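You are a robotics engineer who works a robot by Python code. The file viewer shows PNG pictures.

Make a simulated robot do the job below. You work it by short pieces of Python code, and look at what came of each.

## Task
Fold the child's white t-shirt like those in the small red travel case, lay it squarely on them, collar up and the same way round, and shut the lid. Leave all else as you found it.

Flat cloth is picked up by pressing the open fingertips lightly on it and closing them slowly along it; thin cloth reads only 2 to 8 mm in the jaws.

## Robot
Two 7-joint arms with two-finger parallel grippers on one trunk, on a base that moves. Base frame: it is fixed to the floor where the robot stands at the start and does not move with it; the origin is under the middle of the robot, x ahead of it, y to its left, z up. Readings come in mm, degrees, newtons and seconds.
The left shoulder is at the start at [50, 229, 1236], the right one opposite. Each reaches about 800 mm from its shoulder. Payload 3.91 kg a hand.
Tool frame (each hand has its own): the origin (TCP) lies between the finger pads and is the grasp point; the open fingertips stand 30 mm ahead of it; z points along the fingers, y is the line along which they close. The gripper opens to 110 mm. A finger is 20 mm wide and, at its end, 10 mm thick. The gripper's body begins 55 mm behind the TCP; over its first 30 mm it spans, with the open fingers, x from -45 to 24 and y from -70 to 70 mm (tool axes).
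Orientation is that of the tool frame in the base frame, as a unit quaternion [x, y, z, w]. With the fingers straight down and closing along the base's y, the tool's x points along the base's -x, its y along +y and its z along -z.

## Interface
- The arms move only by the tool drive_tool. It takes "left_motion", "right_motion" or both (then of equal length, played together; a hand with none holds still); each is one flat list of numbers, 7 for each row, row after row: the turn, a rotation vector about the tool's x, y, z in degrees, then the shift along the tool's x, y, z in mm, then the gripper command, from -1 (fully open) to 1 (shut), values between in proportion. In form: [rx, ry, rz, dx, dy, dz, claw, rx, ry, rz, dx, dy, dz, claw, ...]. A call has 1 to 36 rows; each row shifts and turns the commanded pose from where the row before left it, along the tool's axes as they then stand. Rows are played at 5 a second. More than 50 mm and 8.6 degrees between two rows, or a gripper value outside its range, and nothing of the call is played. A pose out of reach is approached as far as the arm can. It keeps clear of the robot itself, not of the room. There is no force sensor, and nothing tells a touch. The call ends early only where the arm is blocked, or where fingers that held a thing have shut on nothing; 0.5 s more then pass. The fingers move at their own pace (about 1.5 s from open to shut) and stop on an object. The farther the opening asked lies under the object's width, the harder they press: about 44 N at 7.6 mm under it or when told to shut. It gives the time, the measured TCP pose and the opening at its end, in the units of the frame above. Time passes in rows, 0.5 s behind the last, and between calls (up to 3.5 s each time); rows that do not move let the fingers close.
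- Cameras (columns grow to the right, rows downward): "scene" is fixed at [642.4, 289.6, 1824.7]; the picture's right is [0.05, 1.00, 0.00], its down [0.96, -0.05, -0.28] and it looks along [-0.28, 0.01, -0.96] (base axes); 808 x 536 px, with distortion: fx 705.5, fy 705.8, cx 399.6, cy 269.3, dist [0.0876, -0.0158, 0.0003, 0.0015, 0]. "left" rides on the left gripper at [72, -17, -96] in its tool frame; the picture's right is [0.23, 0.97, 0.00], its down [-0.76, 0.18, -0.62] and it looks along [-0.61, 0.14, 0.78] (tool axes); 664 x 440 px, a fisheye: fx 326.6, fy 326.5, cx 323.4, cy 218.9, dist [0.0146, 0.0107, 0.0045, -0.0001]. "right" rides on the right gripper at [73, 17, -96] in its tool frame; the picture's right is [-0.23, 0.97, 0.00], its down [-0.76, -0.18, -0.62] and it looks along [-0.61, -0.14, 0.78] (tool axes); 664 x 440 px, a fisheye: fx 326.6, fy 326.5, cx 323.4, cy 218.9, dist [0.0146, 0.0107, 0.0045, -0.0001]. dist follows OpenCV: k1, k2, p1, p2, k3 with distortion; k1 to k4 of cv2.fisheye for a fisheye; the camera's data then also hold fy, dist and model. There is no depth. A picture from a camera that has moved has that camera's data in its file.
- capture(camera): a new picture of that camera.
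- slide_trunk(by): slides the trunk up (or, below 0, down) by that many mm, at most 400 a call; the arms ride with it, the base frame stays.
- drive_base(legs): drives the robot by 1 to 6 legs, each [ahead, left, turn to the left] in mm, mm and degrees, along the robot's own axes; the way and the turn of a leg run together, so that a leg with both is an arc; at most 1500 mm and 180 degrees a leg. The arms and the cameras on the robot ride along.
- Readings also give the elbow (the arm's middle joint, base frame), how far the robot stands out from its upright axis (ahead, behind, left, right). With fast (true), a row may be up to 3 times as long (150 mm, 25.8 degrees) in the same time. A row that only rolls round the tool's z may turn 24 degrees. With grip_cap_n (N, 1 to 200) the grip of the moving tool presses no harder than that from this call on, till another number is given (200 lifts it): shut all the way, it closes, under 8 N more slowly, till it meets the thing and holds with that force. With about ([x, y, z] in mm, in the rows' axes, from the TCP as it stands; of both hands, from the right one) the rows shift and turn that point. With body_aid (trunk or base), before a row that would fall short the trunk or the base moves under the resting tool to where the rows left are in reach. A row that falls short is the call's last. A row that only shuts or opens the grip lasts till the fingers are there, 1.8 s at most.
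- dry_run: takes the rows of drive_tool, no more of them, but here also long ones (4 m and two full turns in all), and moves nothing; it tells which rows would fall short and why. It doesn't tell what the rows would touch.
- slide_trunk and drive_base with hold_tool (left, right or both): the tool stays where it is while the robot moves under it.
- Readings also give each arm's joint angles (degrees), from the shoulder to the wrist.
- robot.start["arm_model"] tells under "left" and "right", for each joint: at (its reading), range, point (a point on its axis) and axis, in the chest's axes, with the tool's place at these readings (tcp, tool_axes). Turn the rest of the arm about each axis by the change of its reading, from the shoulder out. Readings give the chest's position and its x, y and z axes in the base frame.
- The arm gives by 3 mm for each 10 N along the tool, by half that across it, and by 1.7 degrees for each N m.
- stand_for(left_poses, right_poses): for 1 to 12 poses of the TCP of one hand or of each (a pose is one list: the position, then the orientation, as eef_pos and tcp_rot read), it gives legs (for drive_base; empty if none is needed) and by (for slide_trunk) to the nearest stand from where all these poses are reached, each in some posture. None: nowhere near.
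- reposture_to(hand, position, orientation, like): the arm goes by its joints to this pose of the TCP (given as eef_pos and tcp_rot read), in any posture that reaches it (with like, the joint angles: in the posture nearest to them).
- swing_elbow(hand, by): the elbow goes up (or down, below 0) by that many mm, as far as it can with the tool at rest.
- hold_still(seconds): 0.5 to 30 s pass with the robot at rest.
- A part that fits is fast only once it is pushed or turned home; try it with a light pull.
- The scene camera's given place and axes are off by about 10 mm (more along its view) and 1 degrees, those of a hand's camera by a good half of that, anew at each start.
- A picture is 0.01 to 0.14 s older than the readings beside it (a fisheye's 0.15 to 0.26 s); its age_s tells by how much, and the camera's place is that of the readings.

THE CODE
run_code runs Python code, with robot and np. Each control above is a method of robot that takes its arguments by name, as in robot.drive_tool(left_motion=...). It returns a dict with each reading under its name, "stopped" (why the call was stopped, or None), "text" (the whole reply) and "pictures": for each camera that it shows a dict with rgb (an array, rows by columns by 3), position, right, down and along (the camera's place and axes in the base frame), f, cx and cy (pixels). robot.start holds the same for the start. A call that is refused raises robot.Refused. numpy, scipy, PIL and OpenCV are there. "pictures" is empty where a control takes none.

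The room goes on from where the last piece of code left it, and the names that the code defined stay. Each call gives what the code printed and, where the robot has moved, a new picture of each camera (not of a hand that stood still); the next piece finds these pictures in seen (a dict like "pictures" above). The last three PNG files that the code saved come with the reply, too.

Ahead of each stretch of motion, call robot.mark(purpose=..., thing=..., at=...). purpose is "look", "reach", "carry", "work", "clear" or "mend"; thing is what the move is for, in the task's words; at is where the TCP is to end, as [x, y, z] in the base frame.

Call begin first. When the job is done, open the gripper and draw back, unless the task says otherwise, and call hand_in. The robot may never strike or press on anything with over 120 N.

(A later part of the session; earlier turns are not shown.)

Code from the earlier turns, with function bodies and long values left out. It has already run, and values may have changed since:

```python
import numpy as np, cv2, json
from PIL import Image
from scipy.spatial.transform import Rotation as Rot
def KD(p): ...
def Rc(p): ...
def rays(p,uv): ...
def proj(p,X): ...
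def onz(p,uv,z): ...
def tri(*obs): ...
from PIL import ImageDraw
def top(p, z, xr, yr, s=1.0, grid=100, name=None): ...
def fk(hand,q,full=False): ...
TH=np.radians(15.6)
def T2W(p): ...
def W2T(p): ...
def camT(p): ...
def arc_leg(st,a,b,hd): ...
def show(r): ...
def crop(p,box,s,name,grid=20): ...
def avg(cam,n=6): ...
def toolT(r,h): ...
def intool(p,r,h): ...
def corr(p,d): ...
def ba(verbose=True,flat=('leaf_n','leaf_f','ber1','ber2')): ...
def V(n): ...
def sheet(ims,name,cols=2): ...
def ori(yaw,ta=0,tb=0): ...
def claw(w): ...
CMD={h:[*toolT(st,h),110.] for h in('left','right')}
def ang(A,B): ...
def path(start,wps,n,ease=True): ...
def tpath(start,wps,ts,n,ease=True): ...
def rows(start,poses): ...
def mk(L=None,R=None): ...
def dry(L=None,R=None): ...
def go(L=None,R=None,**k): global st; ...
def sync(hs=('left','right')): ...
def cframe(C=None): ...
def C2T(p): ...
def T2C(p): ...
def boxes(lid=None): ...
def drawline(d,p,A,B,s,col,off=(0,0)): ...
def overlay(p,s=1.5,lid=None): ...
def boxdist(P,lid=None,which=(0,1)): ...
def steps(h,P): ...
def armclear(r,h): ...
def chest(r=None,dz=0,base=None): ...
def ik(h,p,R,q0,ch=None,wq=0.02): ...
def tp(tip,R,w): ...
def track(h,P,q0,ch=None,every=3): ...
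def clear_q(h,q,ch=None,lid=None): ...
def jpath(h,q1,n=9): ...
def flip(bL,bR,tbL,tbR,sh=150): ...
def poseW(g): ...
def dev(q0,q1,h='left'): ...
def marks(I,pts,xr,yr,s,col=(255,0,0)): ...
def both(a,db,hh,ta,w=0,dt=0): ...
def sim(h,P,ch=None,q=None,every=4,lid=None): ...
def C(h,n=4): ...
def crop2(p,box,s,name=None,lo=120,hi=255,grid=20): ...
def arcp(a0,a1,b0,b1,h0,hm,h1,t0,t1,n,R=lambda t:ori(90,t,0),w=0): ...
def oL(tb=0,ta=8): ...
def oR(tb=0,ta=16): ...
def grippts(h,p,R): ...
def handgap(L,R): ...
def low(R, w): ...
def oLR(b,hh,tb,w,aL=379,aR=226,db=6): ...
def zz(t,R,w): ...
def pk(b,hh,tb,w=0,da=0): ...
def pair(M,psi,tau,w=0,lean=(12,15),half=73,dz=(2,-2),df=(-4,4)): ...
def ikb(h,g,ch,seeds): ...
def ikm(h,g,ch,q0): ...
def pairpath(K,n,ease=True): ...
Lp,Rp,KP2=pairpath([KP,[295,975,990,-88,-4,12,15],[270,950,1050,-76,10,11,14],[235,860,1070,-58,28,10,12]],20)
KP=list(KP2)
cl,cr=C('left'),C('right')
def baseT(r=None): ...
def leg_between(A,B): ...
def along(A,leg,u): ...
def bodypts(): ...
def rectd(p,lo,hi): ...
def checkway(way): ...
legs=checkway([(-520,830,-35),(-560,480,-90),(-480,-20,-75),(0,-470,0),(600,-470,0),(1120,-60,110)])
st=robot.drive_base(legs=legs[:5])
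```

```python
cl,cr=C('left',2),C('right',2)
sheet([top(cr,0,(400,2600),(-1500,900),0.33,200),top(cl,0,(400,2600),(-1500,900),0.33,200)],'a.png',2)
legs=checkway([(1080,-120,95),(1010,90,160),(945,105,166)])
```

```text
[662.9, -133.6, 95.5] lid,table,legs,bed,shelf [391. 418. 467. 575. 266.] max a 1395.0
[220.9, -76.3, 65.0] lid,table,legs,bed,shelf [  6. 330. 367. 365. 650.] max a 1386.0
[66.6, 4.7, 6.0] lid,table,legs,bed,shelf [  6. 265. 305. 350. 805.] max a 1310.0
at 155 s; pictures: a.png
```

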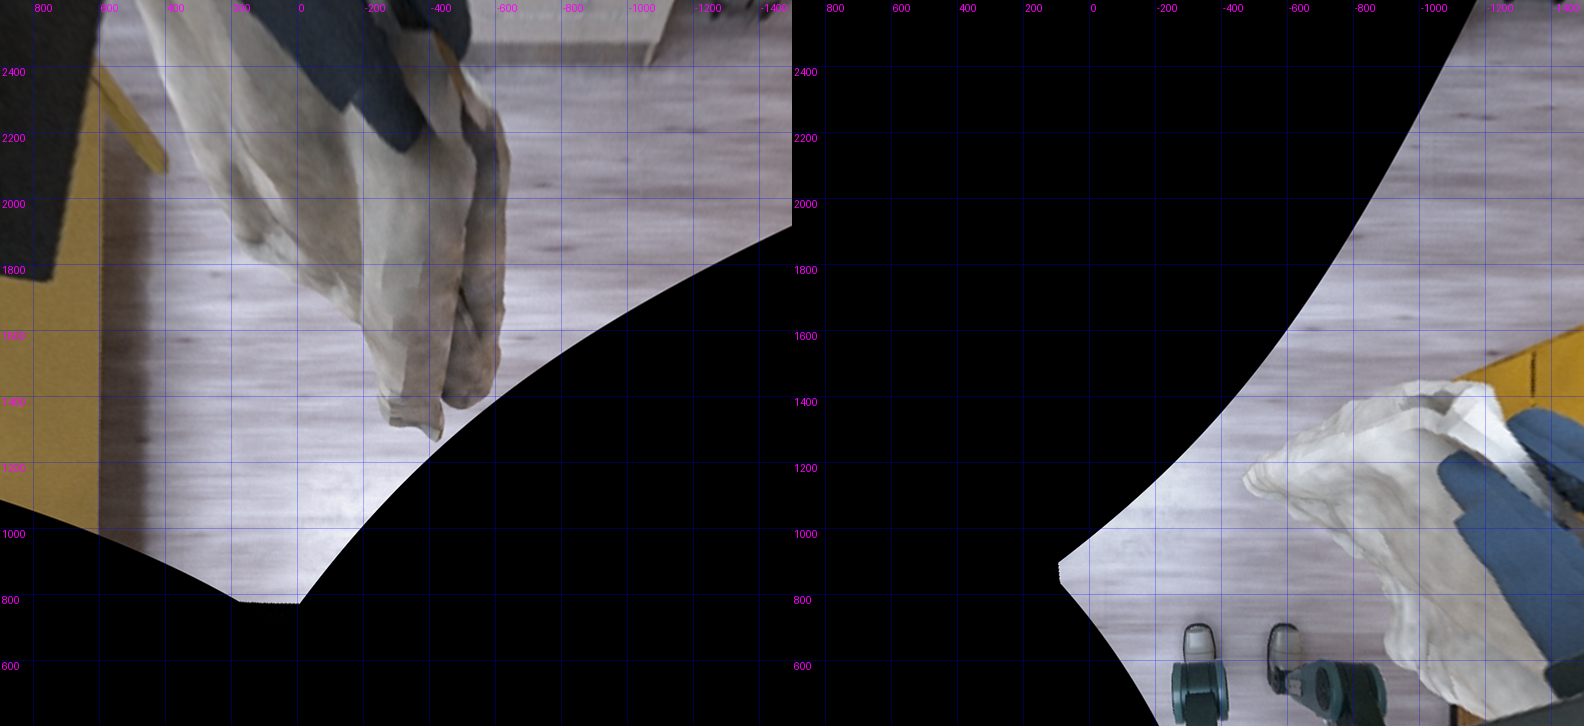

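```python
def carried(KPold,Bold,Bnew,dz=0):
    d=Bnew[2]-Bold[2];v=Rot.from_euler('z',d,degrees=True).apply([KPold[0]-Bold[0],KPold[1]-Bold[1],0])
    return [Bnew[0]+v[0],Bnew[1]+v[1],KPold[2]+dz,KPold[3]+d,*KPold[4:]]
B0=np.array([-226,901,-7.8])
def KC(c,d,z,tau,l=(8,10),psi=157):return [*C2T([c,d,z]),psi,tau,*l]
for Bf in([940,95,166],[930,120,168]):
    K0=carried(KP,B0,Bf,45);print(np.round(K0),T2C(K0[:3]).round())
    ch=chest(base=(*Bf,1237))
    L1_,R1_,K1=pairpath([K0,KC(110,15,1105,50,(9,11),142),KC(50,0,1060,56)],16)
    L2_,R2_,K2=pairpath([K1,KC(70,0,1020,54),KC(170,0,920,44),KC(250,0,848,30)],16)
    sim('left',L1_+L2_,ch);sim('right',R1_+R2_,ch);print(min(handgap(L1_+L2_,R1_+R2_)),min(boxdist(grippts(h,p[0],p[1])).min() for h,P in(('left',L1_+L2_),('right',R1_+R2_)) for p in P))
```

```text
[ 486.  186. 1115.  116.   28.   10.   12.] [ 288.  -10. 1115.]
  l [ 406.  160. 1141.] [ 94.  34. -83. 103.  72. -72. -61.] 0.0 [ 539. -205. 1255.] [485.0, 428.0, 287.0]
  l [ 343.  198. 1133.] [ 90.  27. -84.  93.  55. -65. -47.] 0.0 [ 530. -167. 1238.] [449.0, 379.0, 216.0]
  l [ 288.  211. 1106.] [ 85.  20. -87.  82.  37. -64. -29.] 0.0 [ 527. -126. 1214.] [408.0, 332.0, 155.0]
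  l [ 270.  213. 1079.] [ 82.  16. -88.  75.  30. -64. -21.] 0.0 [ 528. -106. 1197.] [384.0, 309.0, 132.0]
  l [ 286.  206. 1043.] [ 79.  17. -90.  78.  28. -65. -18.] 0.0 [ 531. -114. 1180.] [375.0, 298.0, 140.0]
  l [351. 179. 969.] [ 73.  22. -93.  90.  26. -70. -13.] 0.0 [ 539. -143. 1149.] [365.0, 241.0, 114.0]
  l [420. 150. 901.] [ 67.  25. -96.  98.  29. -75. -11.] 0.0 [ 550. -161. 1124.] [358.0, 203.0, 46.0]
  l [446. 139. 876.] [ 66.  26. -97.  98.  33. -76. -12.] 0.0 [ 555. -164. 1115.] [355.0, 192.0, 21.0]
left min clear 21.0 max err 0
  r [ 529.  241. 1137.] [ 114.   15. -102.  113. -101.   94. -132.] 0.0 [ 689.  457. 1355.] [514.0, 449.0, 282.0]
  r [ 444.  305. 1129.] [ 113.   21. -111.  106. -119.   82. -153.] 0.0 [ 702.  487. 1345.] [515.0, 407.0, 265.0]
  r [ 356.  342. 1102.] [ 107.   23. -118.   94. -134.   60. -167.] 0.0 [ 699.  500. 1315.] [501.0, 341.0, 165.0]
  r [ 320.  351. 1075.] [ 104.   22. -121.   86. -140.   48. -170.] 0.0 [ 691.  496. 1296.] [486.0, 299.0, 123.0]
  r [ 336.  345. 1039.] [ 100.   22. -122.   88. -144.   49. -166.] 0.0 [ 689.  497. 1280.] [475.0, 293.0, 131.0]
  r [401. 317. 965.] [  94.   23. -123.   97. -148.   54. -158.] 0.0 [ 689.  502. 1249.] [452.0, 236.0, 109.0]
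  r [470. 288. 897.] [  88.   23. -124.  103. -146.   56. -154.] 0.0 [ 688.  501. 1218.] [424.0, 196.0, 42.0]
  r [496. 277. 872.] [  86.   22. -125.  103. -142.   54. -155.] 0.0 [ 688.  499. 1206.] [414.0, 184.0, 16.0]
right min clear 16.0 max err 0
44 0.0
[ 473.  195. 1115.  118.   28.   10.   12.] [ 272.   -6. 1115.]
  l [ 397.  166. 1141.] [ 93.  35. -83. 104.  72. -72. -61.] 0.0 [ 541. -196. 1255.] [479.0, 419.0, 278.0]
  l [ 338.  200. 1132.] [ 89.  28. -84.  96.  54. -65. -46.] 0.0 [ 531. -163. 1235.] [445.0, 375.0, 211.0]
  l [ 287.  212. 1105.] [ 84.  22. -86.  86.  36. -64. -29.] 0.0 [ 526. -125. 1210.] [404.0, 331.0, 154.0]
  l [ 270.  213. 1079.] [ 82.  18. -87.  80.  29. -65. -21.] 0.0 [ 526. -106. 1194.] [382.0, 309.0, 132.0]
  l [ 286.  206. 1043.] [ 78.  19. -89.  83.  27. -66. -19.] 0.0 [ 529. -114. 1178.] [372.0, 298.0, 140.0]
  l [351. 179. 969.] [ 72.  24. -93.  94.  24. -71. -13.] 0.0 [ 540. -143. 1146.] [363.0, 241.0, 114.0]
  l [420. 150. 901.] [ 66.  27. -96. 101.  28. -75. -12.] 0.0 [ 553. -161. 1122.] [357.0, 202.0, 46.0]
  l [446. 139. 876.] [ 65.  28. -97. 102.  32. -76. -13.] 0.0 [ 557. -165. 1114.] [355.0, 191.0, 21.0]
left min clear 21.0 max err 0
  r [ 517.  250. 1137.] [ 114.   15. -102.  113. -101.   95. -132.] 0.0 [ 666.  471. 1355.] [499.0, 446.0, 282.0]
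  r [ 437.  309. 1128.] [ 113.   21. -112.  108. -119.   83. -150.] 0.0 [ 678.  501. 1348.] [508.0, 405.0, 256.0]
  r [ 354.  343. 1101.] [ 108.   23. -118.   98. -135.   63. -163.] 0.0 [ 677.  517. 1320.] [498.0, 339.0, 162.0]
  r [ 320.  351. 1075.] [ 104.   23. -120.   91. -142.   53. -167.] 0.0 [ 671.  517. 1298.] [486.0, 300.0, 123.0]
  r [ 336.  345. 1039.] [ 101.   23. -121.   93. -145.   54. -163.] 0.0 [ 668.  517. 1281.] [475.0, 293.0, 131.0]
  r [401. 317. 965.] [  94.   23. -123.  101. -149.   59. -155.] 0.0 [ 665.  519. 1247.] [451.0, 237.0, 110.0]
  r [470. 288. 897.] [  88.   22. -124.  106. -147.   60. -151.] 0.0 [ 663.  514. 1213.] [420.0, 196.0, 42.0]
  r [496. 277. 872.] [  85.   22. -124.  106. -144.   58. -151.] 0.0 [ 663.  511. 1201.] [408.0, 184.0, 17.0]
right min clear 17.0 max err 0
44 0.0
at 155 s; pictures: none, as the robot has not moved
```

```python
st=robot.slide_trunk(by=45);show(st)
legs=checkway([(1060,-130,95),(1005,70,155),(940,100,167)])
st=robot.drive_base(legs=legs);show(st);sync()
```

```text
stopped: None t 155.7
left T [1096.7 -395.2 1141.5] x [0.71 0.69 0.15] z [ 0.43 -0.25 -0.87] grip 6.4 q [95.0, 37.1, -83.1, 107.7, 77.1, -75.9, -65.3] elb [ 902.  -73. 1262.]
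right T [ 988.9 -494.7 1136.6] x [-0.69 -0.7  -0.19] z [ 0.46 -0.22 -0.86] grip 6.3 q [113.0, 12.1, -98.2, 114.2, -95.3, 95.8, -123.2] elb [ 926. -748. 1355.]
base T [ 594. -472.    0.] -0.5 chest z 1237.1 [-457.0, 46.0]
[639.0, -124.4, 95.5] lid,table,legs,bed,shelf [384. 402. 452. 585. 267.] max a 1378.0
[204.6, -72.9, 60.0] lid,table,legs,bed,shelf [ 50. 325. 361. 385. 640.] max a 1367.0
[71.4, -7.2, 12.0] lid,table,legs,bed,shelf [ 50. 260. 299. 355. 793.] max a 1305.0
stopped: stopped in leg 3: the robot was blocked (the scanner: something stands in the base's way); the commanded pose is now the measured one t 166.6
left T [ 448.5  159.5 1142.1] x [-0.87 -0.47  0.15] z [-0.34  0.36 -0.87] grip 6.3 q [95.0, 37.1, -83.1, 107.7, 77.2, -75.9, -65.4] elb [ 546. -204. 1262.]
right T [ 579.2  225.7 1137.7] x [ 0.85  0.48 -0.19] z [-0.38  0.33 -0.86] grip 6.2 q [113.1, 12.2, -98.0, 114.2, -95.2, 95.8, -123.3] elb [ 710.  453. 1355.]
base T [954.  99.   0.] 163.6 chest z 1237.1 [-457.0, 46.0]
at 167 s; pictures: scene, right, left
```

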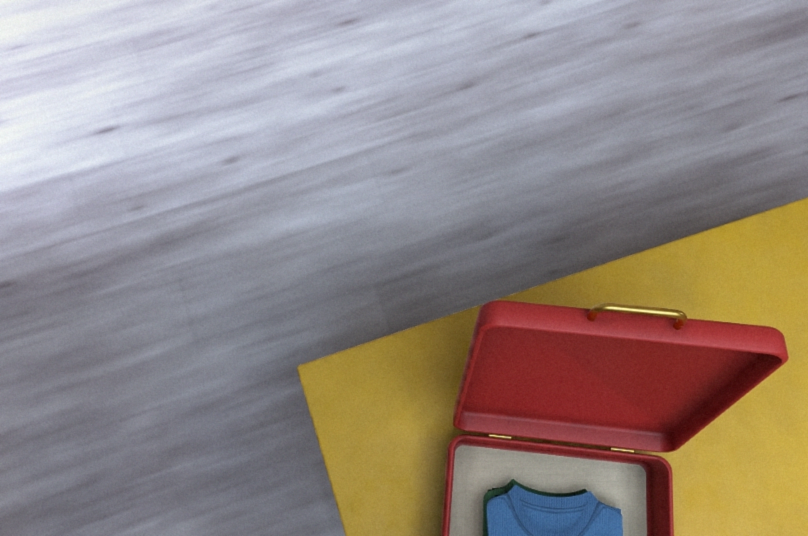

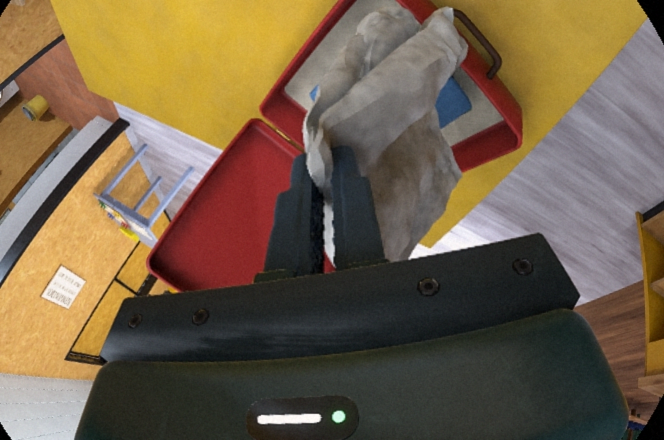

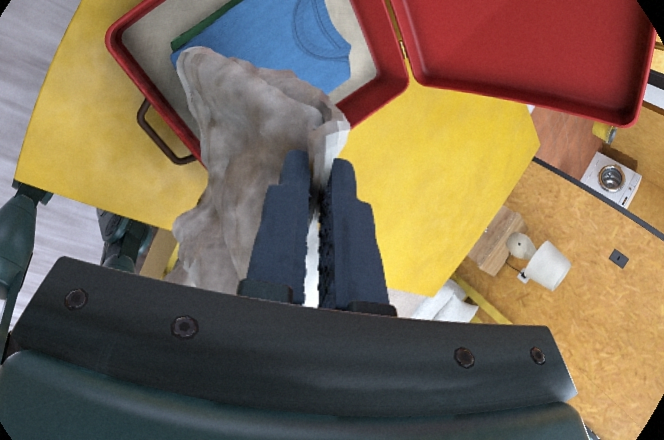

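```python
cl,cr=C('left'),C('right')
overlay(cl,2).save('a.png');overlay(cr,2).save('b.png')
def topC(p,z,cr_=(-60,380),dr=(-220,220),s=1.8,grid=50):
    # case frame: up = toward the hinge (-c); picture's right = +d
    H=int((cr_[1]-cr_[0])*s);W=int((dr[1]-dr[0])*s)
    cc,dd=np.meshgrid(cr_[0]+(np.arange(H)+.5)/s,dr[0]+(np.arange(W)+.5)/s,indexing='ij')
    uv=proj(p,C2T(np.c_[cc.ravel(),dd.ravel(),np.full(cc.size,z)])).astype(np.float32)
    I=Image.fromarray(cv2.remap(p['rgb'],uv[:,0].reshape(H,W),uv[:,1].reshape(H,W),cv2.INTER_CUBIC));d=ImageDraw.Draw(I,'RGBA')
    for x in np.arange(np.ceil(cr_[0]/grid)*grid,cr_[1],grid):
        v=(x-cr_[0])*s;d.line([(0,v),(W,v)],fill=(0,255,255,70));d.text((2,v),str(int(x)),fill=(255,0,255,255))
    for y in np.arange(np.ceil(dr[0]/grid)*grid,dr[1],grid):
        u=(y-dr[0])*s;d.line([(u,0),(u,H)],fill=(0,255,255,70));d.text((u+2,2),str(int(y)),fill=(255,0,255,255))
    return I
sheet([topC(cl,815),topC(cr,815),topC(V('S'),815),topC(V('R1'),815)],'c.png')
```

```text
at 167 s; pictures: a.png, b.png, c.png
```

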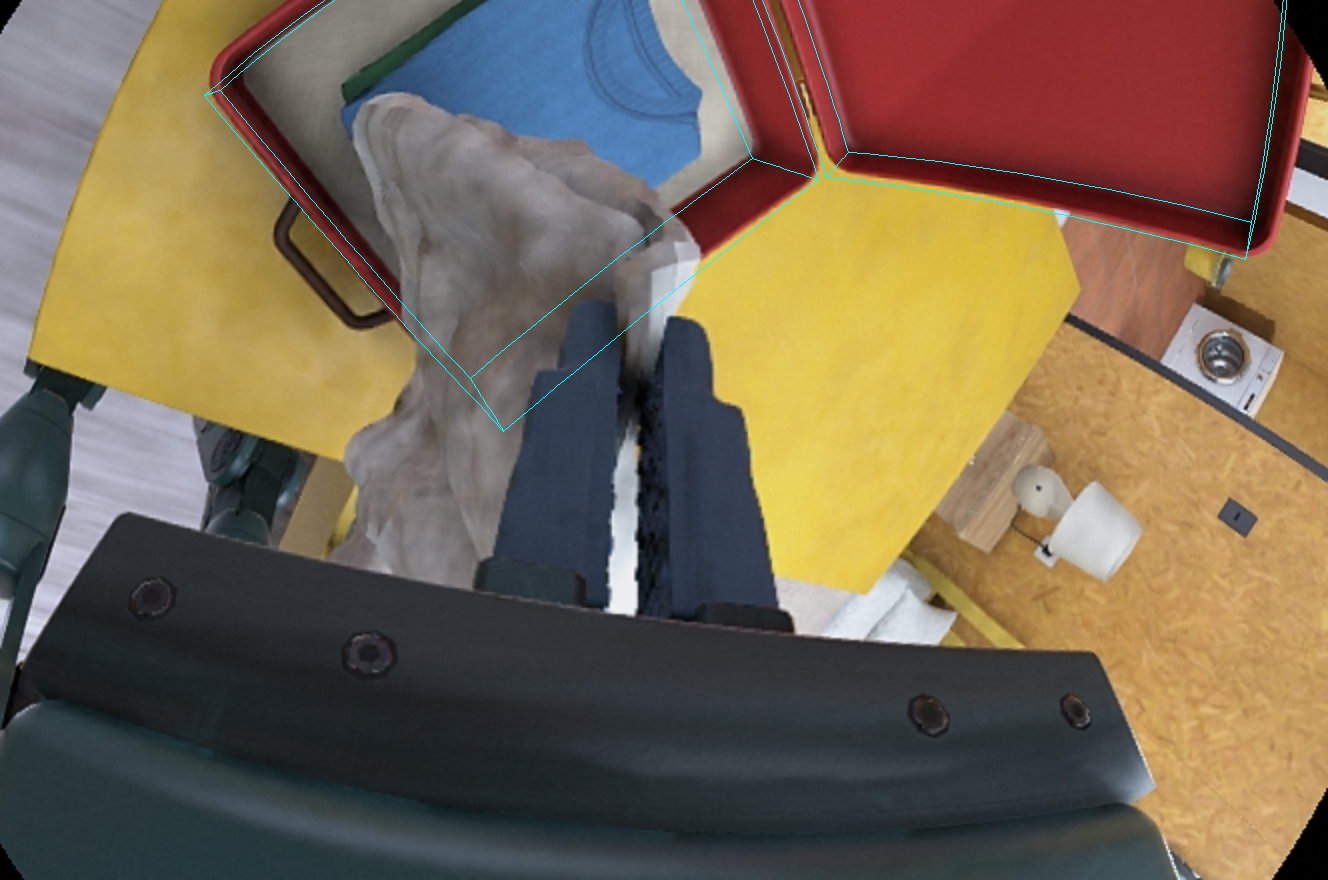

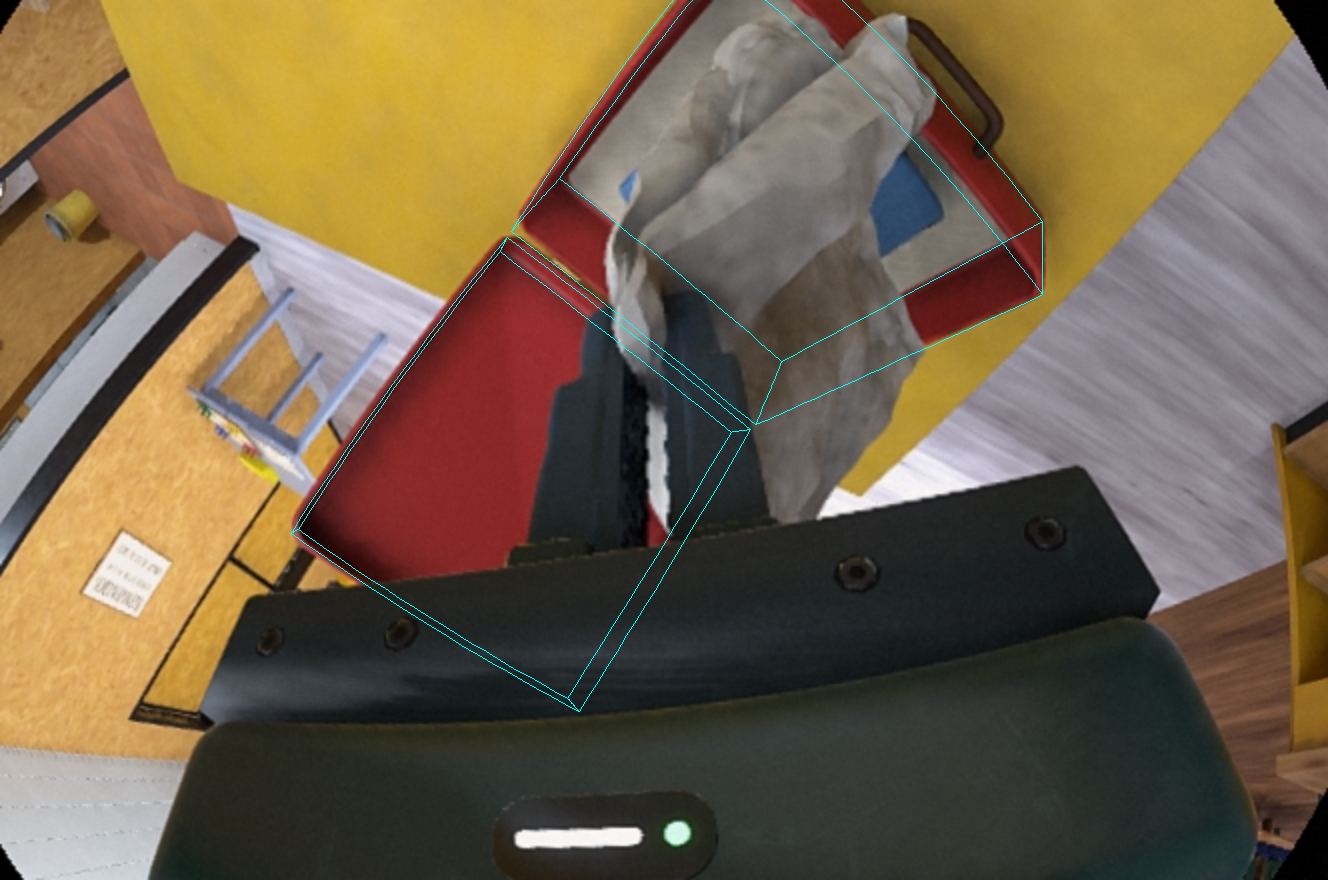

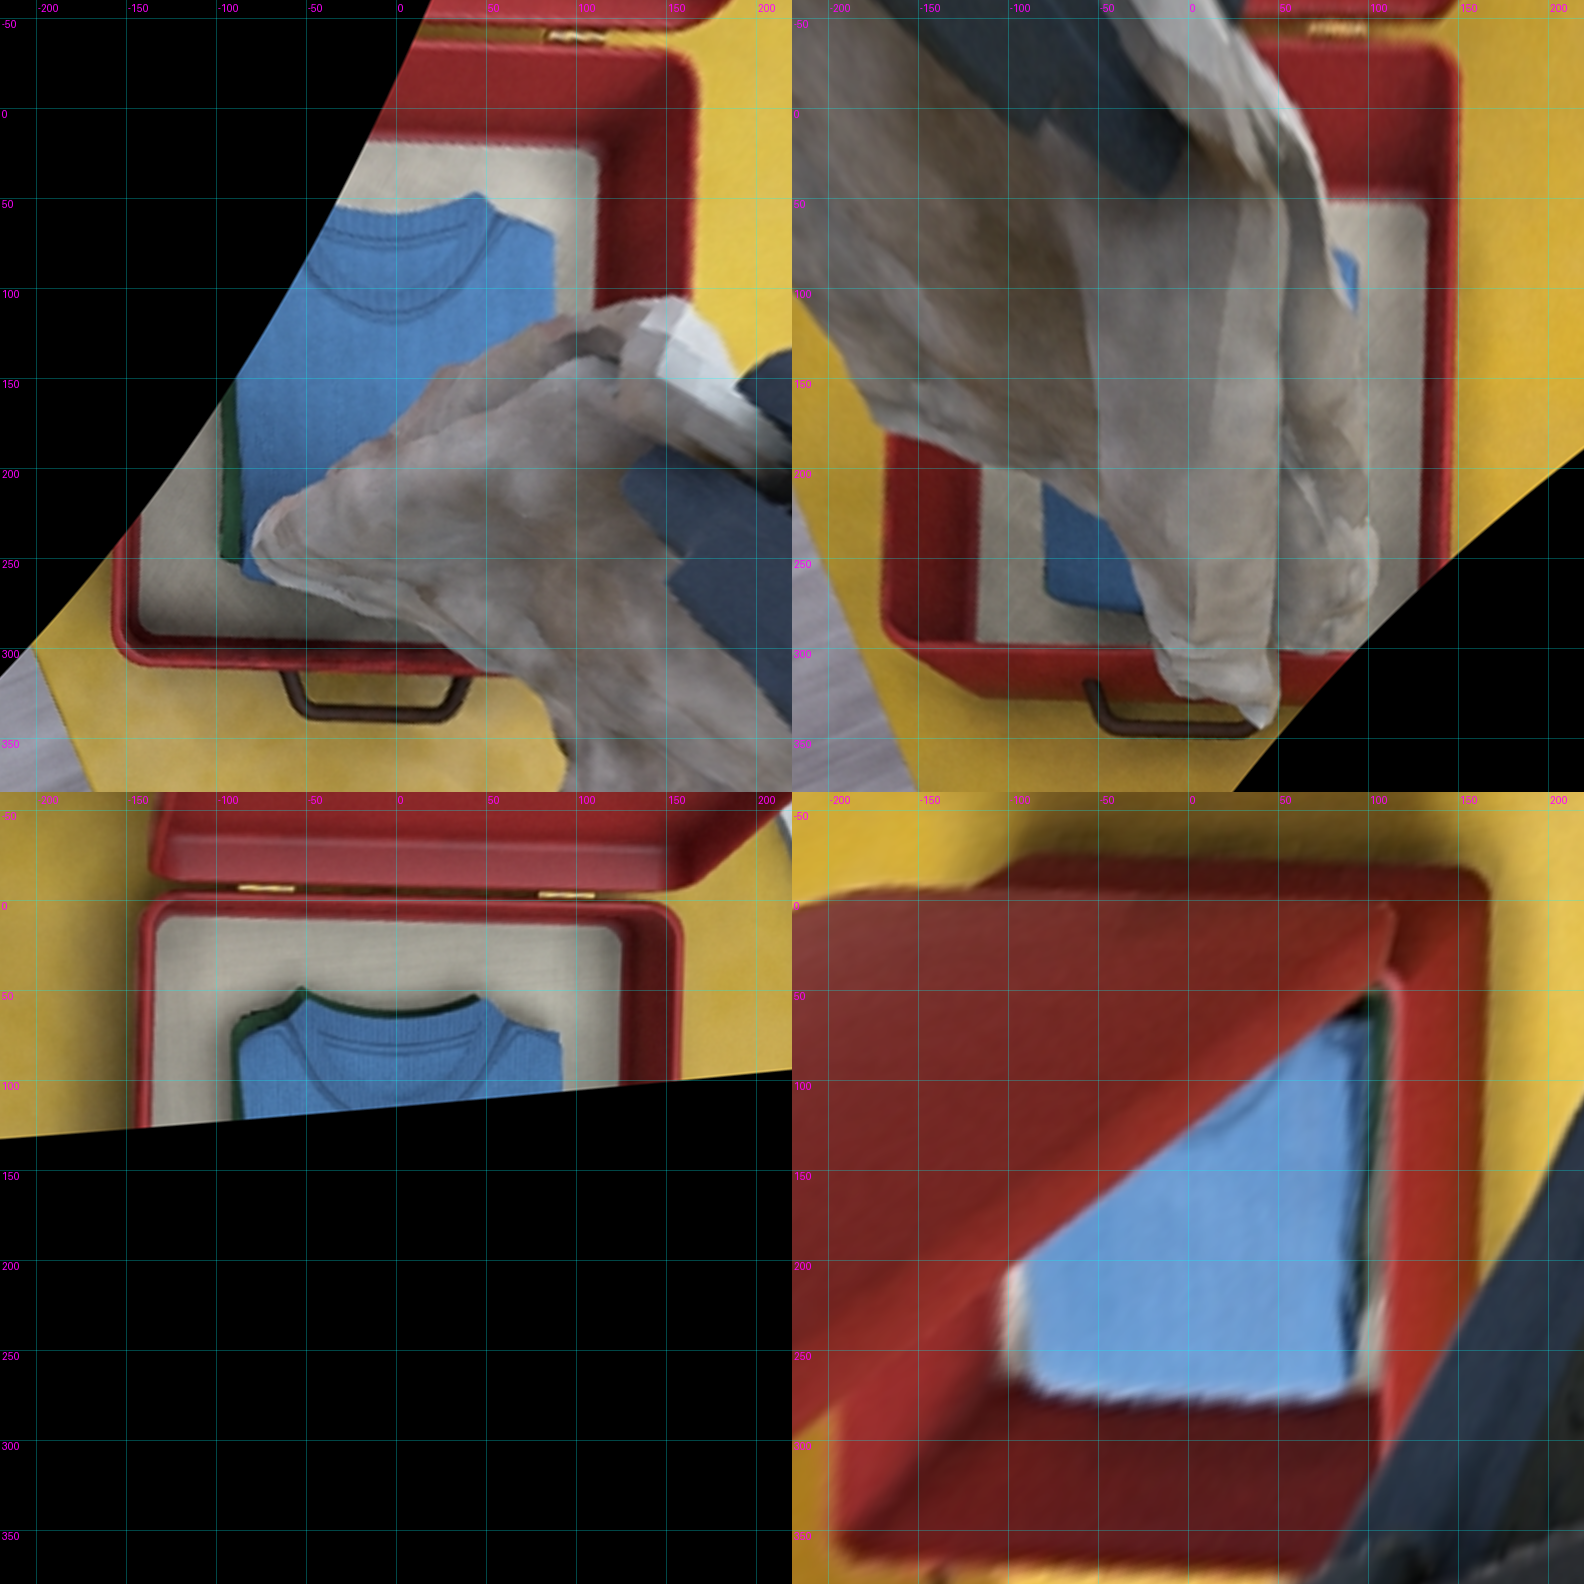

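```python
KP=carried(KP,B0,baseT(),45)
l,r=pair(KP[:3],KP[3],KP[4],lean=KP[5:7]);print(l[0]-CMD['left'][0],r[0]-CMD['right'][0],ang(l[1],CMD['left'][1]))
KP[:3]=list(np.array(KP[:3])-((l[0]-CMD['left'][0])+(r[0]-CMD['right'][0]))/2)
def walld(P):
    q=T2C(P);inside=(q[:,0]>12)&(q[:,0]<300)&(np.abs(q[:,1])<135)
    dw=np.minimum(np.minimum(q[:,0]-12,300-q[:,0]),135-np.abs(q[:,1]))
    return np.where(inside,np.hypot(dw,np.maximum(q[:,2]-856,0)),boxdist(P,which=(0,)))
def densepts(h,p,R,w=8):
    s=-1 if h=='left' else 1
    P=[[x,y,z] for x in(-45,-25,0,24) for y in np.linspace(-70,70,11) for z in(-55,-85)]+[[x,s*17+y,z] for x in(55,95) for y in(-22,22) for z in(-80,-120)]
    P+=[[x,sg*(w/2+t),z] for x in(-10,10) for sg in(-1,1) for z,t in((30,8),(15,10),(0,16),(-20,18),(-40,22),(-55,26))]
    return np.array(P,float)@R.T+p
def clr(L,R):
    o=[]
    for l,r in zip(L,R):
        P=np.r_[densepts('left',*l[:2],max(l[2],8)),densepts('right',*r[:2],max(r[2],8))];o.append((round(float(walld(P).min())),round(float(boxdist(P,which=(1,)).min()))))
    return o
PS=156
L1_,R1_,K1=pairpath([KP,KC(130,20,1105,48,(9,11),138),KC(48,2,1068,58,psi=PS)],17)
L2_,R2_,K2=pairpath([K1,KC(44,2,1040,58,psi=PS),KC(85,2,1008,54,psi=PS),KC(170,2,920,42,psi=PS),KC(245,2,848,28,psi=PS)],18)
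sim('left',L1_+L2_);sim('right',R1_+R2_);print(clr(L1_+L2_,R1_+R2_));print(steps('left',L1_+L2_),steps('right',R1_+R2_));dry(L1_+L2_,R1_+R2_);
```

```text
[0.9473716  5.61498526 0.98600905] [1.92753955 5.15207098 1.20959209] 0.20373169598727492
  l [ 423.  173. 1141.] [ 94.  35. -83. 104.  73. -73. -63.] 0.0 [ 543. -195. 1257.] [481.0, 434.0, 285.0]
  l [ 361.  198. 1133.] [ 90.  31. -84.  95.  60. -65. -51.] 0.0 [ 537. -170. 1241.] [454.0, 390.0, 232.0]
  l [ 298.  211. 1112.] [ 86.  24. -86.  84.  40. -62. -33.] 0.0 [ 532. -134. 1216.] [415.0, 342.0, 166.0]
  l [ 272.  215. 1089.] [ 82.  19. -87.  76.  29. -62. -23.] 0.0 [ 533. -109. 1198.] [389.0, 314.0, 135.0]
  l [ 265.  217. 1063.] [ 80.  18. -88.  73.  26. -60. -20.] 0.0 [ 535. -101. 1186.] [375.0, 302.0, 122.0]
  l [ 313.  197. 1017.] [ 76.  22. -90.  84.  26. -66. -17.] 0.0 [ 539. -128. 1168.] [372.0, 276.0, 160.0]
  l [380. 168. 940.] [ 71.  26. -93.  93.  29. -71. -15.] 0.0 [ 549. -149. 1141.] [364.0, 226.0, 84.0]
  l [427. 148. 890.] [ 67.  27. -95.  96.  35. -74. -15.] 0.0 [ 556. -157. 1124.] [357.0, 199.0, 35.0]
  l [440. 143. 876.] [ 66.  27. -95.  96.  37. -74. -16.] 0.0 [ 558. -158. 1119.] [355.0, 192.0, 21.0]
left min clear 21.0 max err 0
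  r [ 550.  247. 1136.] [ 113.   14. -101.  112. -100.   94. -131.] 0.0 [ 713.  460. 1354.] [525.0, 454.0, 282.0]
  r [ 469.  298. 1129.] [ 112.   17. -109.  104. -115.   84. -151.] 0.0 [ 719.  479. 1346.] [524.0, 415.0, 274.0]
  r [ 374.  338. 1108.] [ 108.   18. -116.   91. -131.   63. -166.] 0.0 [ 715.  488. 1319.] [509.0, 361.0, 184.0]
  r [ 326.  352. 1084.] [ 103.   17. -120.   81. -139.   48. -170.] 0.0 [ 706.  483. 1297.] [490.0, 310.0, 131.0]
  r [ 317.  355. 1059.] [ 100.   16. -122.   78. -142.   45. -168.] 0.0 [ 700.  478. 1282.] [475.0, 294.0, 116.0]
  r [ 365.  334. 1013.] [  98.   18. -122.   87. -144.   50. -163.] 0.0 [ 704.  488. 1269.] [469.0, 272.0, 153.0]
  r [433. 306. 936.] [  93.   18. -124.   95. -142.   52. -159.] 0.0 [ 704.  492. 1240.] [444.0, 221.0, 80.0]
  r [479. 286. 886.] [  89.   18. -125.   97. -137.   51. -159.] 0.0 [ 704.  490. 1218.] [426.0, 194.0, 32.0]
  r [492. 281. 872.] [  87.   18. -125.   97. -135.   50. -160.] 0.0 [ 704.  489. 1212.] [419.0, 185.0, 17.0]
right min clear 17.0 max err 0
[(253, 291), (252, 285), (250, 277), (249, 266), (248, 253), (247, 236), (248, 218), (245, 199), (242, 180), (240, 162), (235, 147), (228, 133), (218, 122), (209, 113), (202, 105), (198, 98), (194, 92), (188, 88), (181, 85), (172, 82), (162, 81), (154, 89), (146, 107), (133, 120), (119, 134), (101, 147), (84, 160), (70, 173), (59, 185), (51, 197), (44, 208), (42, 217), (34, 223), (28, 228), (23, 232)]
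(np.float64(5.1), np.float64(27.4)) (np.float64(5.1), np.float64(28.7))
every row is in reach
at 167 s; pictures: scene
```

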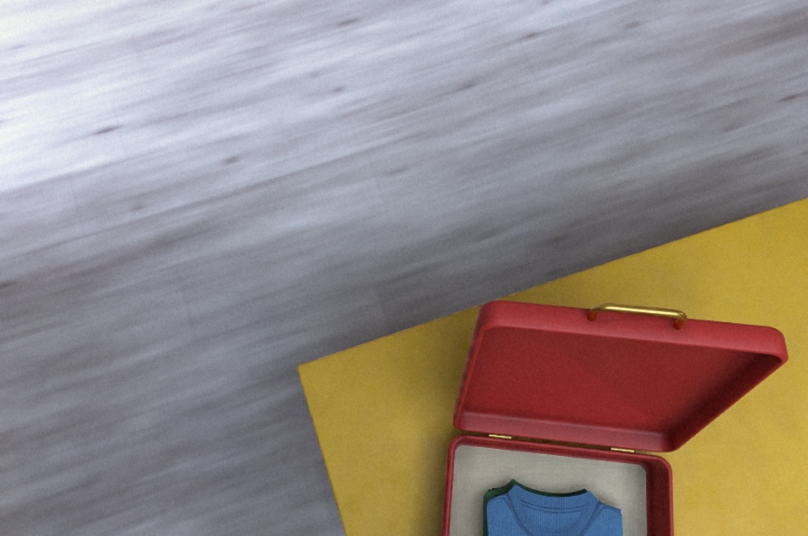

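```python
go(L1_,R1_);KP=list(K1)
sN=C('scene');cl,cr=C('left'),C('right')
crop(sN,(400,300,808,536),3.6,'a.png')
```

```text
left err [-0.2  0.2 -0.1] 0.3
right err [-0.4  0.3 -0.3] 0.0
stopped: None t 171.0
left T [ 268.5  215.5 1085.6] x [-0.3  -0.95  0.07] z [-0.82  0.22 -0.53] grip 6.2 q [82.2, 18.8, -87.1, 75.2, 28.3, -61.9, -22.0] elb [ 534. -105. 1196.]
right T [ 320.6  353.3 1081.4] x [ 0.27  0.96 -0.09] z [-0.83  0.18 -0.52] grip 6.2 q [103.6, 16.3, -121.8, 79.8, -139.4, 45.8, -169.5] elb [ 705.  480. 1297.]
base T [954.  99.   0.] 163.6 chest z 1236.2 [-457.0, 46.0]
at 172 s; pictures: scene, right, left, a.png
```

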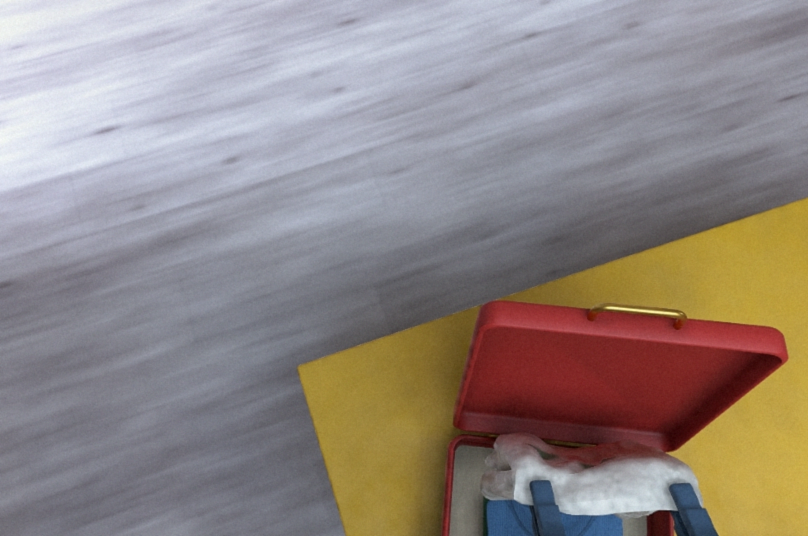

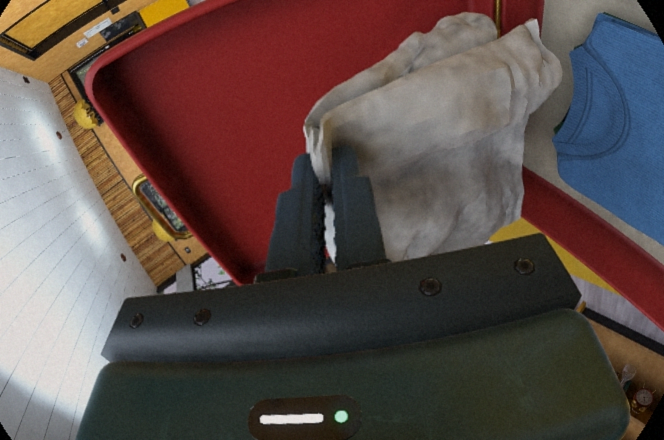

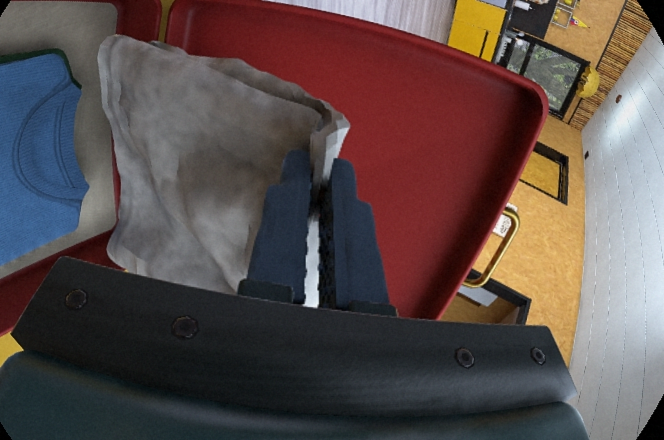

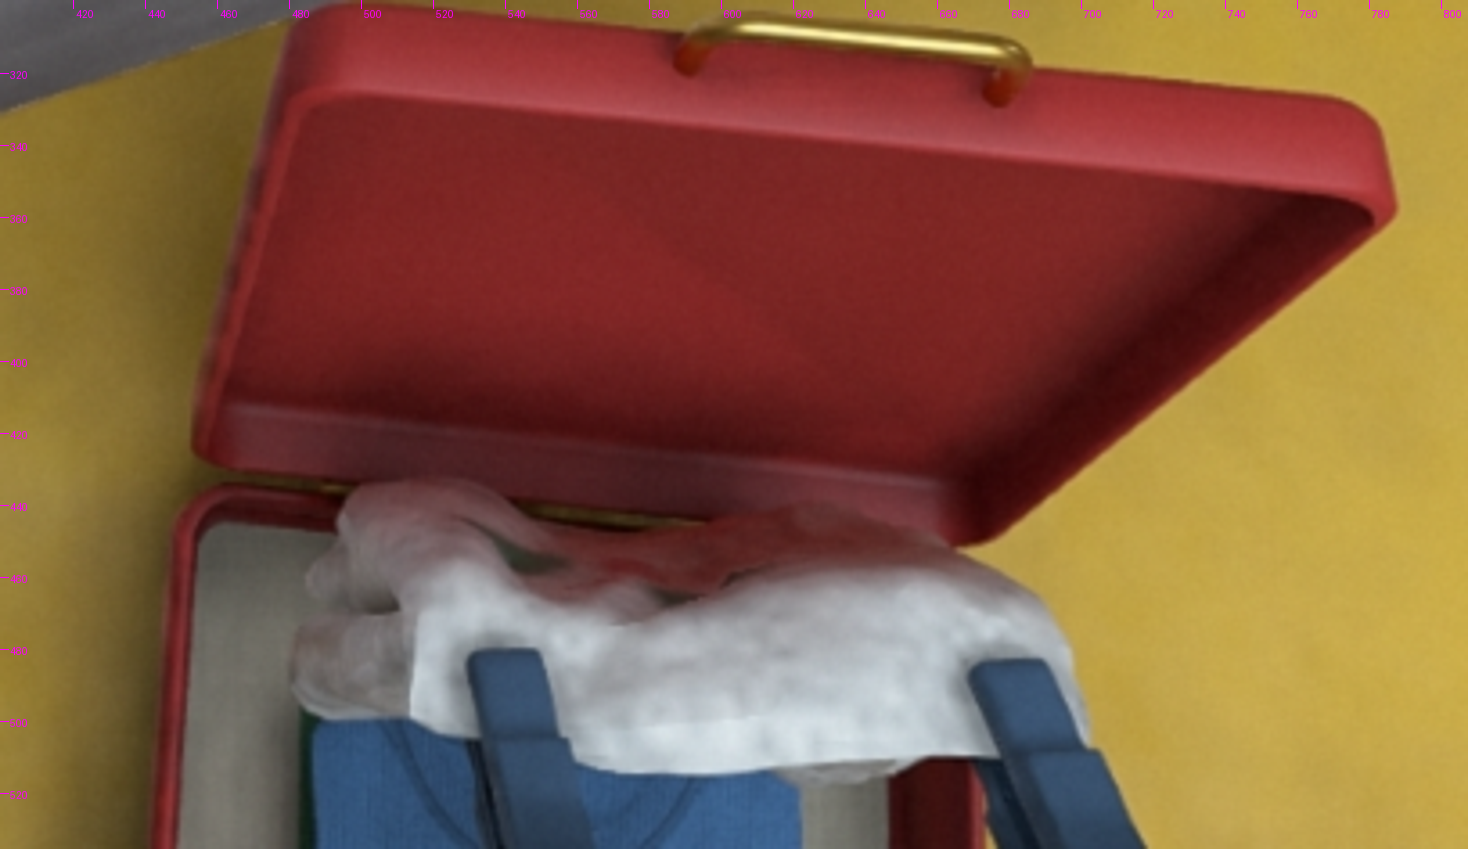

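```python
sheet([crop2(cl,(60,0,380,300),2.4,None,0,160),crop2(cr,(280,0,600,300),2.4,None,0,160)],'a.png')
for n,o in dict(Lcorner=[(cl,(103,45)),(cr,(521,213)),(sN,(482,490))],Lc2=[(cl,(103,45)),(sN,(482,490))],Rcorner=[(cl,(108,256)),(cr,(560,65))],Rcorner2=[(cl,(125,268)),(cr,(535,22))]).items():
    X,e=tri(*o);print(n,T2C(X).round(),e)
for z in(880,950,1000):print(z,T2C(onz(sN,[(520,433),(625,440),(485,462),(482,490),(630,517)],z)).round().tolist())
print(T2C(onz(sN,[(540,480),(680,483)],1077)).round())
```

```text
Lcorner [  63. -102.  876.] [9.2, 6.8, 2.8]
Lc2 [  65. -105.  903.] [1.6, 1.6]
Rcorner [ 74.  75. 888.] [3.1, 3.1]
Rcorner2 [ 54. 100. 887.] [0.3, 0.3]
880 [[-9.0, -55.0, 880.0], [-11.0, 79.0, 880.0], [31.0, -98.0, 880.0], [65.0, -101.0, 880.0], [81.0, 83.0, 880.0]]
950 [[-4.0, -66.0, 950.0], [-7.0, 58.0, 950.0], [33.0, -107.0, 950.0], [64.0, -109.0, 950.0], [79.0, 62.0, 950.0]]
1000 [[-1.0, -74.0, 1000.0], [-3.0, 43.0, 1000.0], [34.0, -112.0, 1000.0], [64.0, -115.0, 1000.0], [77.0, 46.0, 1000.0]]
[[  48.  -66. 1077.]
 [  39.   72. 1077.]]
at 172 s; pictures: a.png
```

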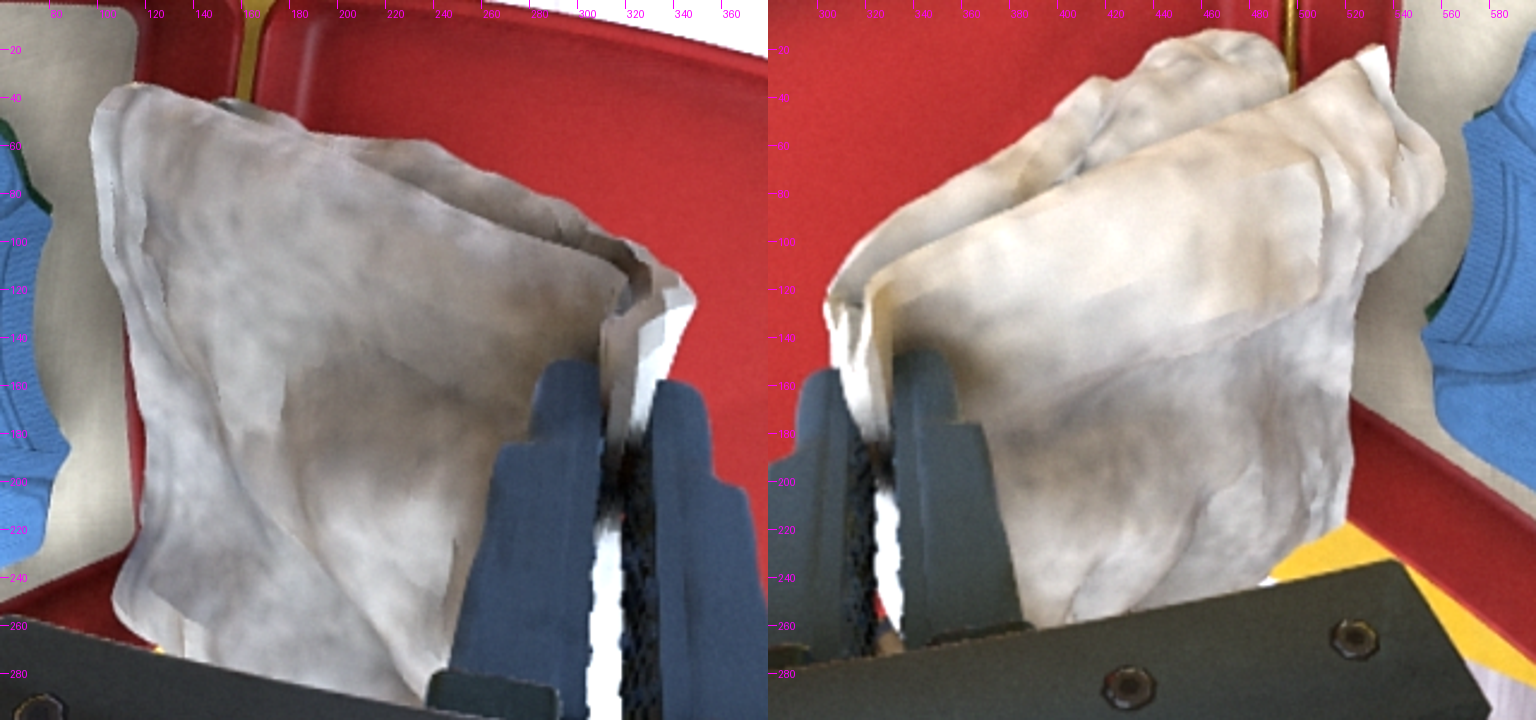

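```python
L2_,R2_,K2=pairpath([KP,KC(56,3,1036,58,psi=PS),KC(70,3,1008,56,psi=PS),KC(108,3,986,52,psi=PS),KC(145,3,954,47,psi=PS)],13)
print(steps('left',L2_),steps('right',R2_));dry(L2_,R2_)
go(L2_,R2_);KP=list(K2)
sN=C('scene');cl,cr=C('left'),C('right')
crop2(sN,(430,410,700,536),5,'a.png',0,220)
```

```text
(np.float64(1.9), np.float64(19.5)) (np.float64(1.9), np.float64(19.5))
every row is in reach
left err [-0.3 -0.1 -0.4] 0.2
right err [-0.2  0.3 -0.1] 0.2
stopped: None t 174.6
left T [354.9 179.7 975.9] x [-0.31 -0.95  0.1 ] z [-0.72  0.17 -0.67] grip 6.2 q [72.9, 25.4, -91.5, 91.2, 26.5, -69.8, -14.7] elb [ 545. -144. 1152.]
right T [407.3 317.7 972. ] x [ 0.28  0.95 -0.11] z [-0.73  0.14 -0.67] grip 6.2 q [96.0, 18.5, -123.8, 93.5, -144.2, 52.6, -159.0] elb [ 705.  491. 1258.]
base T [954.  99.   0.] 163.6 chest z 1237.6 [-457.0, 46.0]
at 175 s; pictures: scene, right, left, a.png
```

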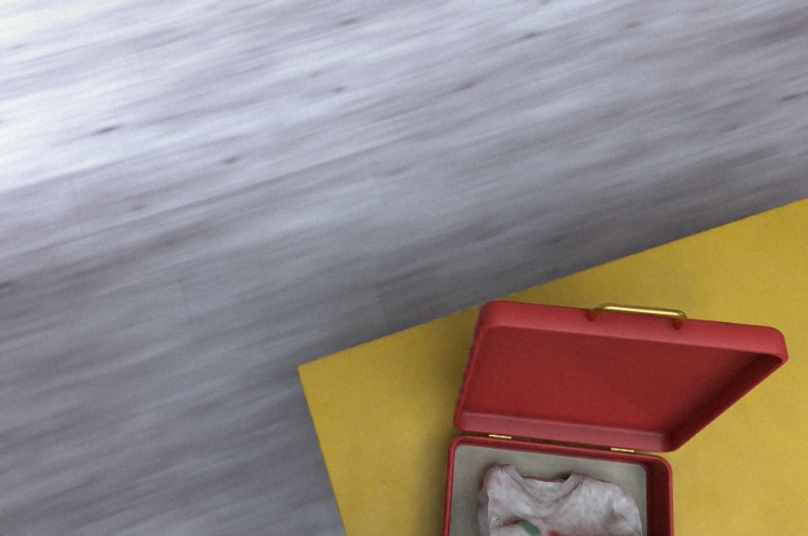

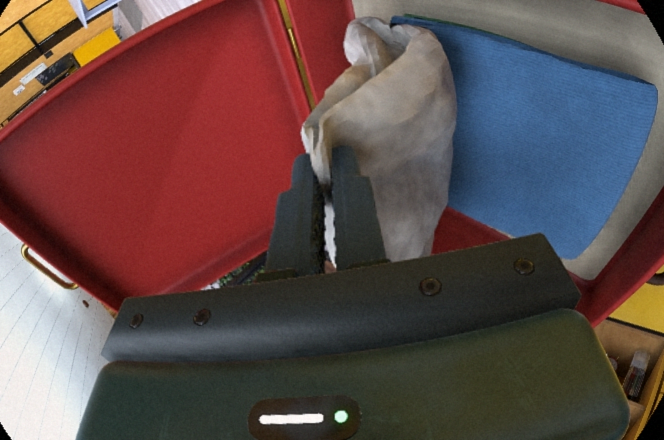

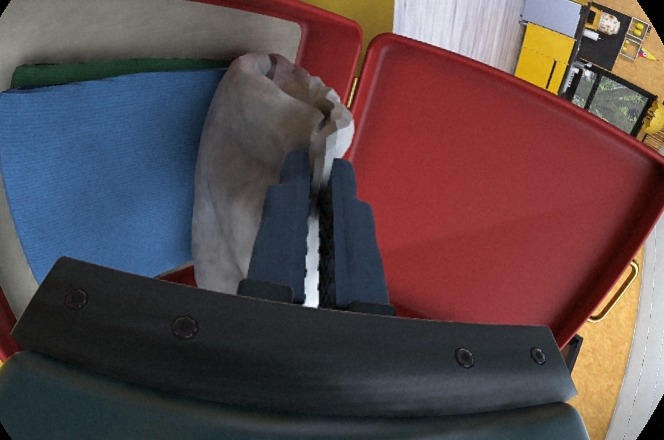

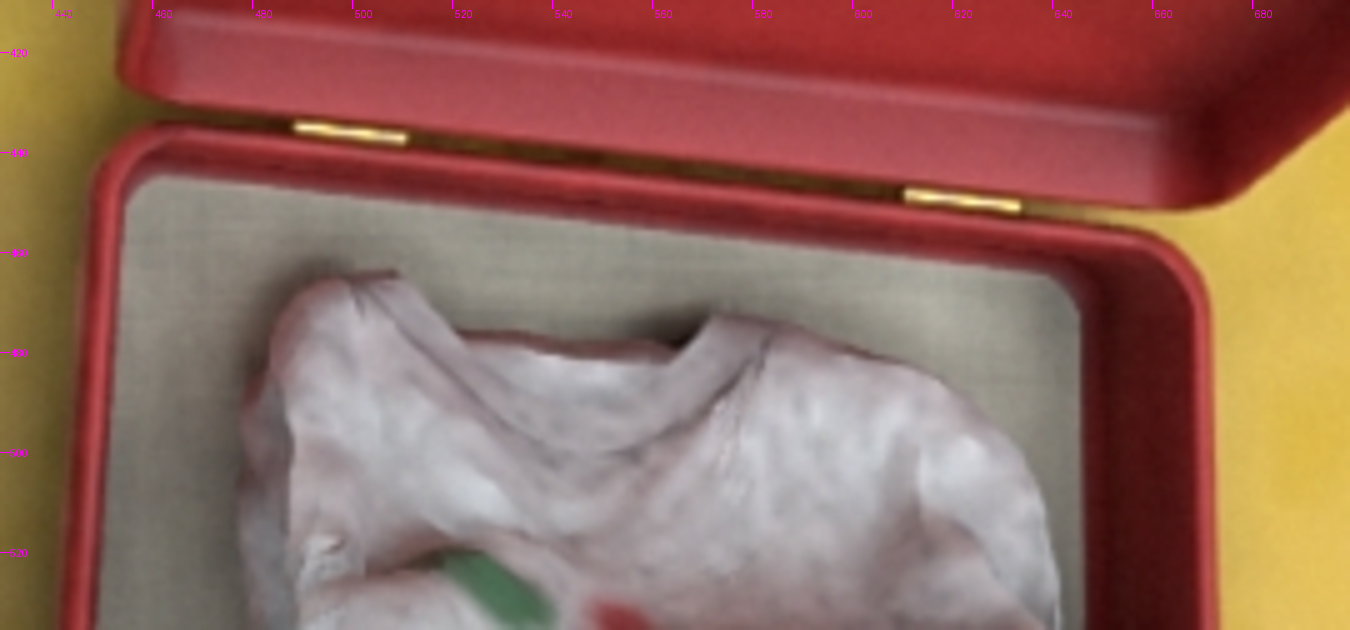

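```python
L3_,R3_,K3=pairpath([KP,KC(195,3,903,40,psi=PS),KC(243,3,852,34,psi=PS)],10)
print(steps('left',L3_),clr(L3_,R3_));dry(L3_,R3_)
go(L3_,R3_);KP=list(K3)
sN=C('scene');cl,cr=C('left'),C('right')
sheet([topC(cl,840),topC(cr,840),topC(sN,840),topC(V('S'),815)],'a.png')
```

```text
(np.float64(2.2), np.float64(22.3)) [(96, 157), (91, 161), (83, 168), (72, 178), (61, 189), (49, 201), (41, 213), (36, 222), (28, 227), (24, 231)]
every row is in reach
left err [-0.4  0.7 -0.9] 0.2
right err [-0.2  0.2 -0.1] 0.1
stopped: None t 177.3
left T [440.3 144.3 877.7] x [-0.33 -0.94  0.11] z [-0.56  0.1  -0.82] grip 6.2 q [64.6, 28.2, -96.1, 98.4, 28.6, -73.4, -10.9] elb [ 562. -164. 1114.]
right T [492.9 281.4 874.4] x [ 0.31  0.94 -0.14] z [-0.58  0.07 -0.82] grip 6.2 q [86.6, 17.7, -126.0, 99.2, -144.9, 54.0, -152.6] elb [ 704.  489. 1208.]
base T [954.  99.   0.] 163.6 chest z 1237.2 [-457.0, 46.0]
at 182 s; pictures: scene, right, left, a.png
```

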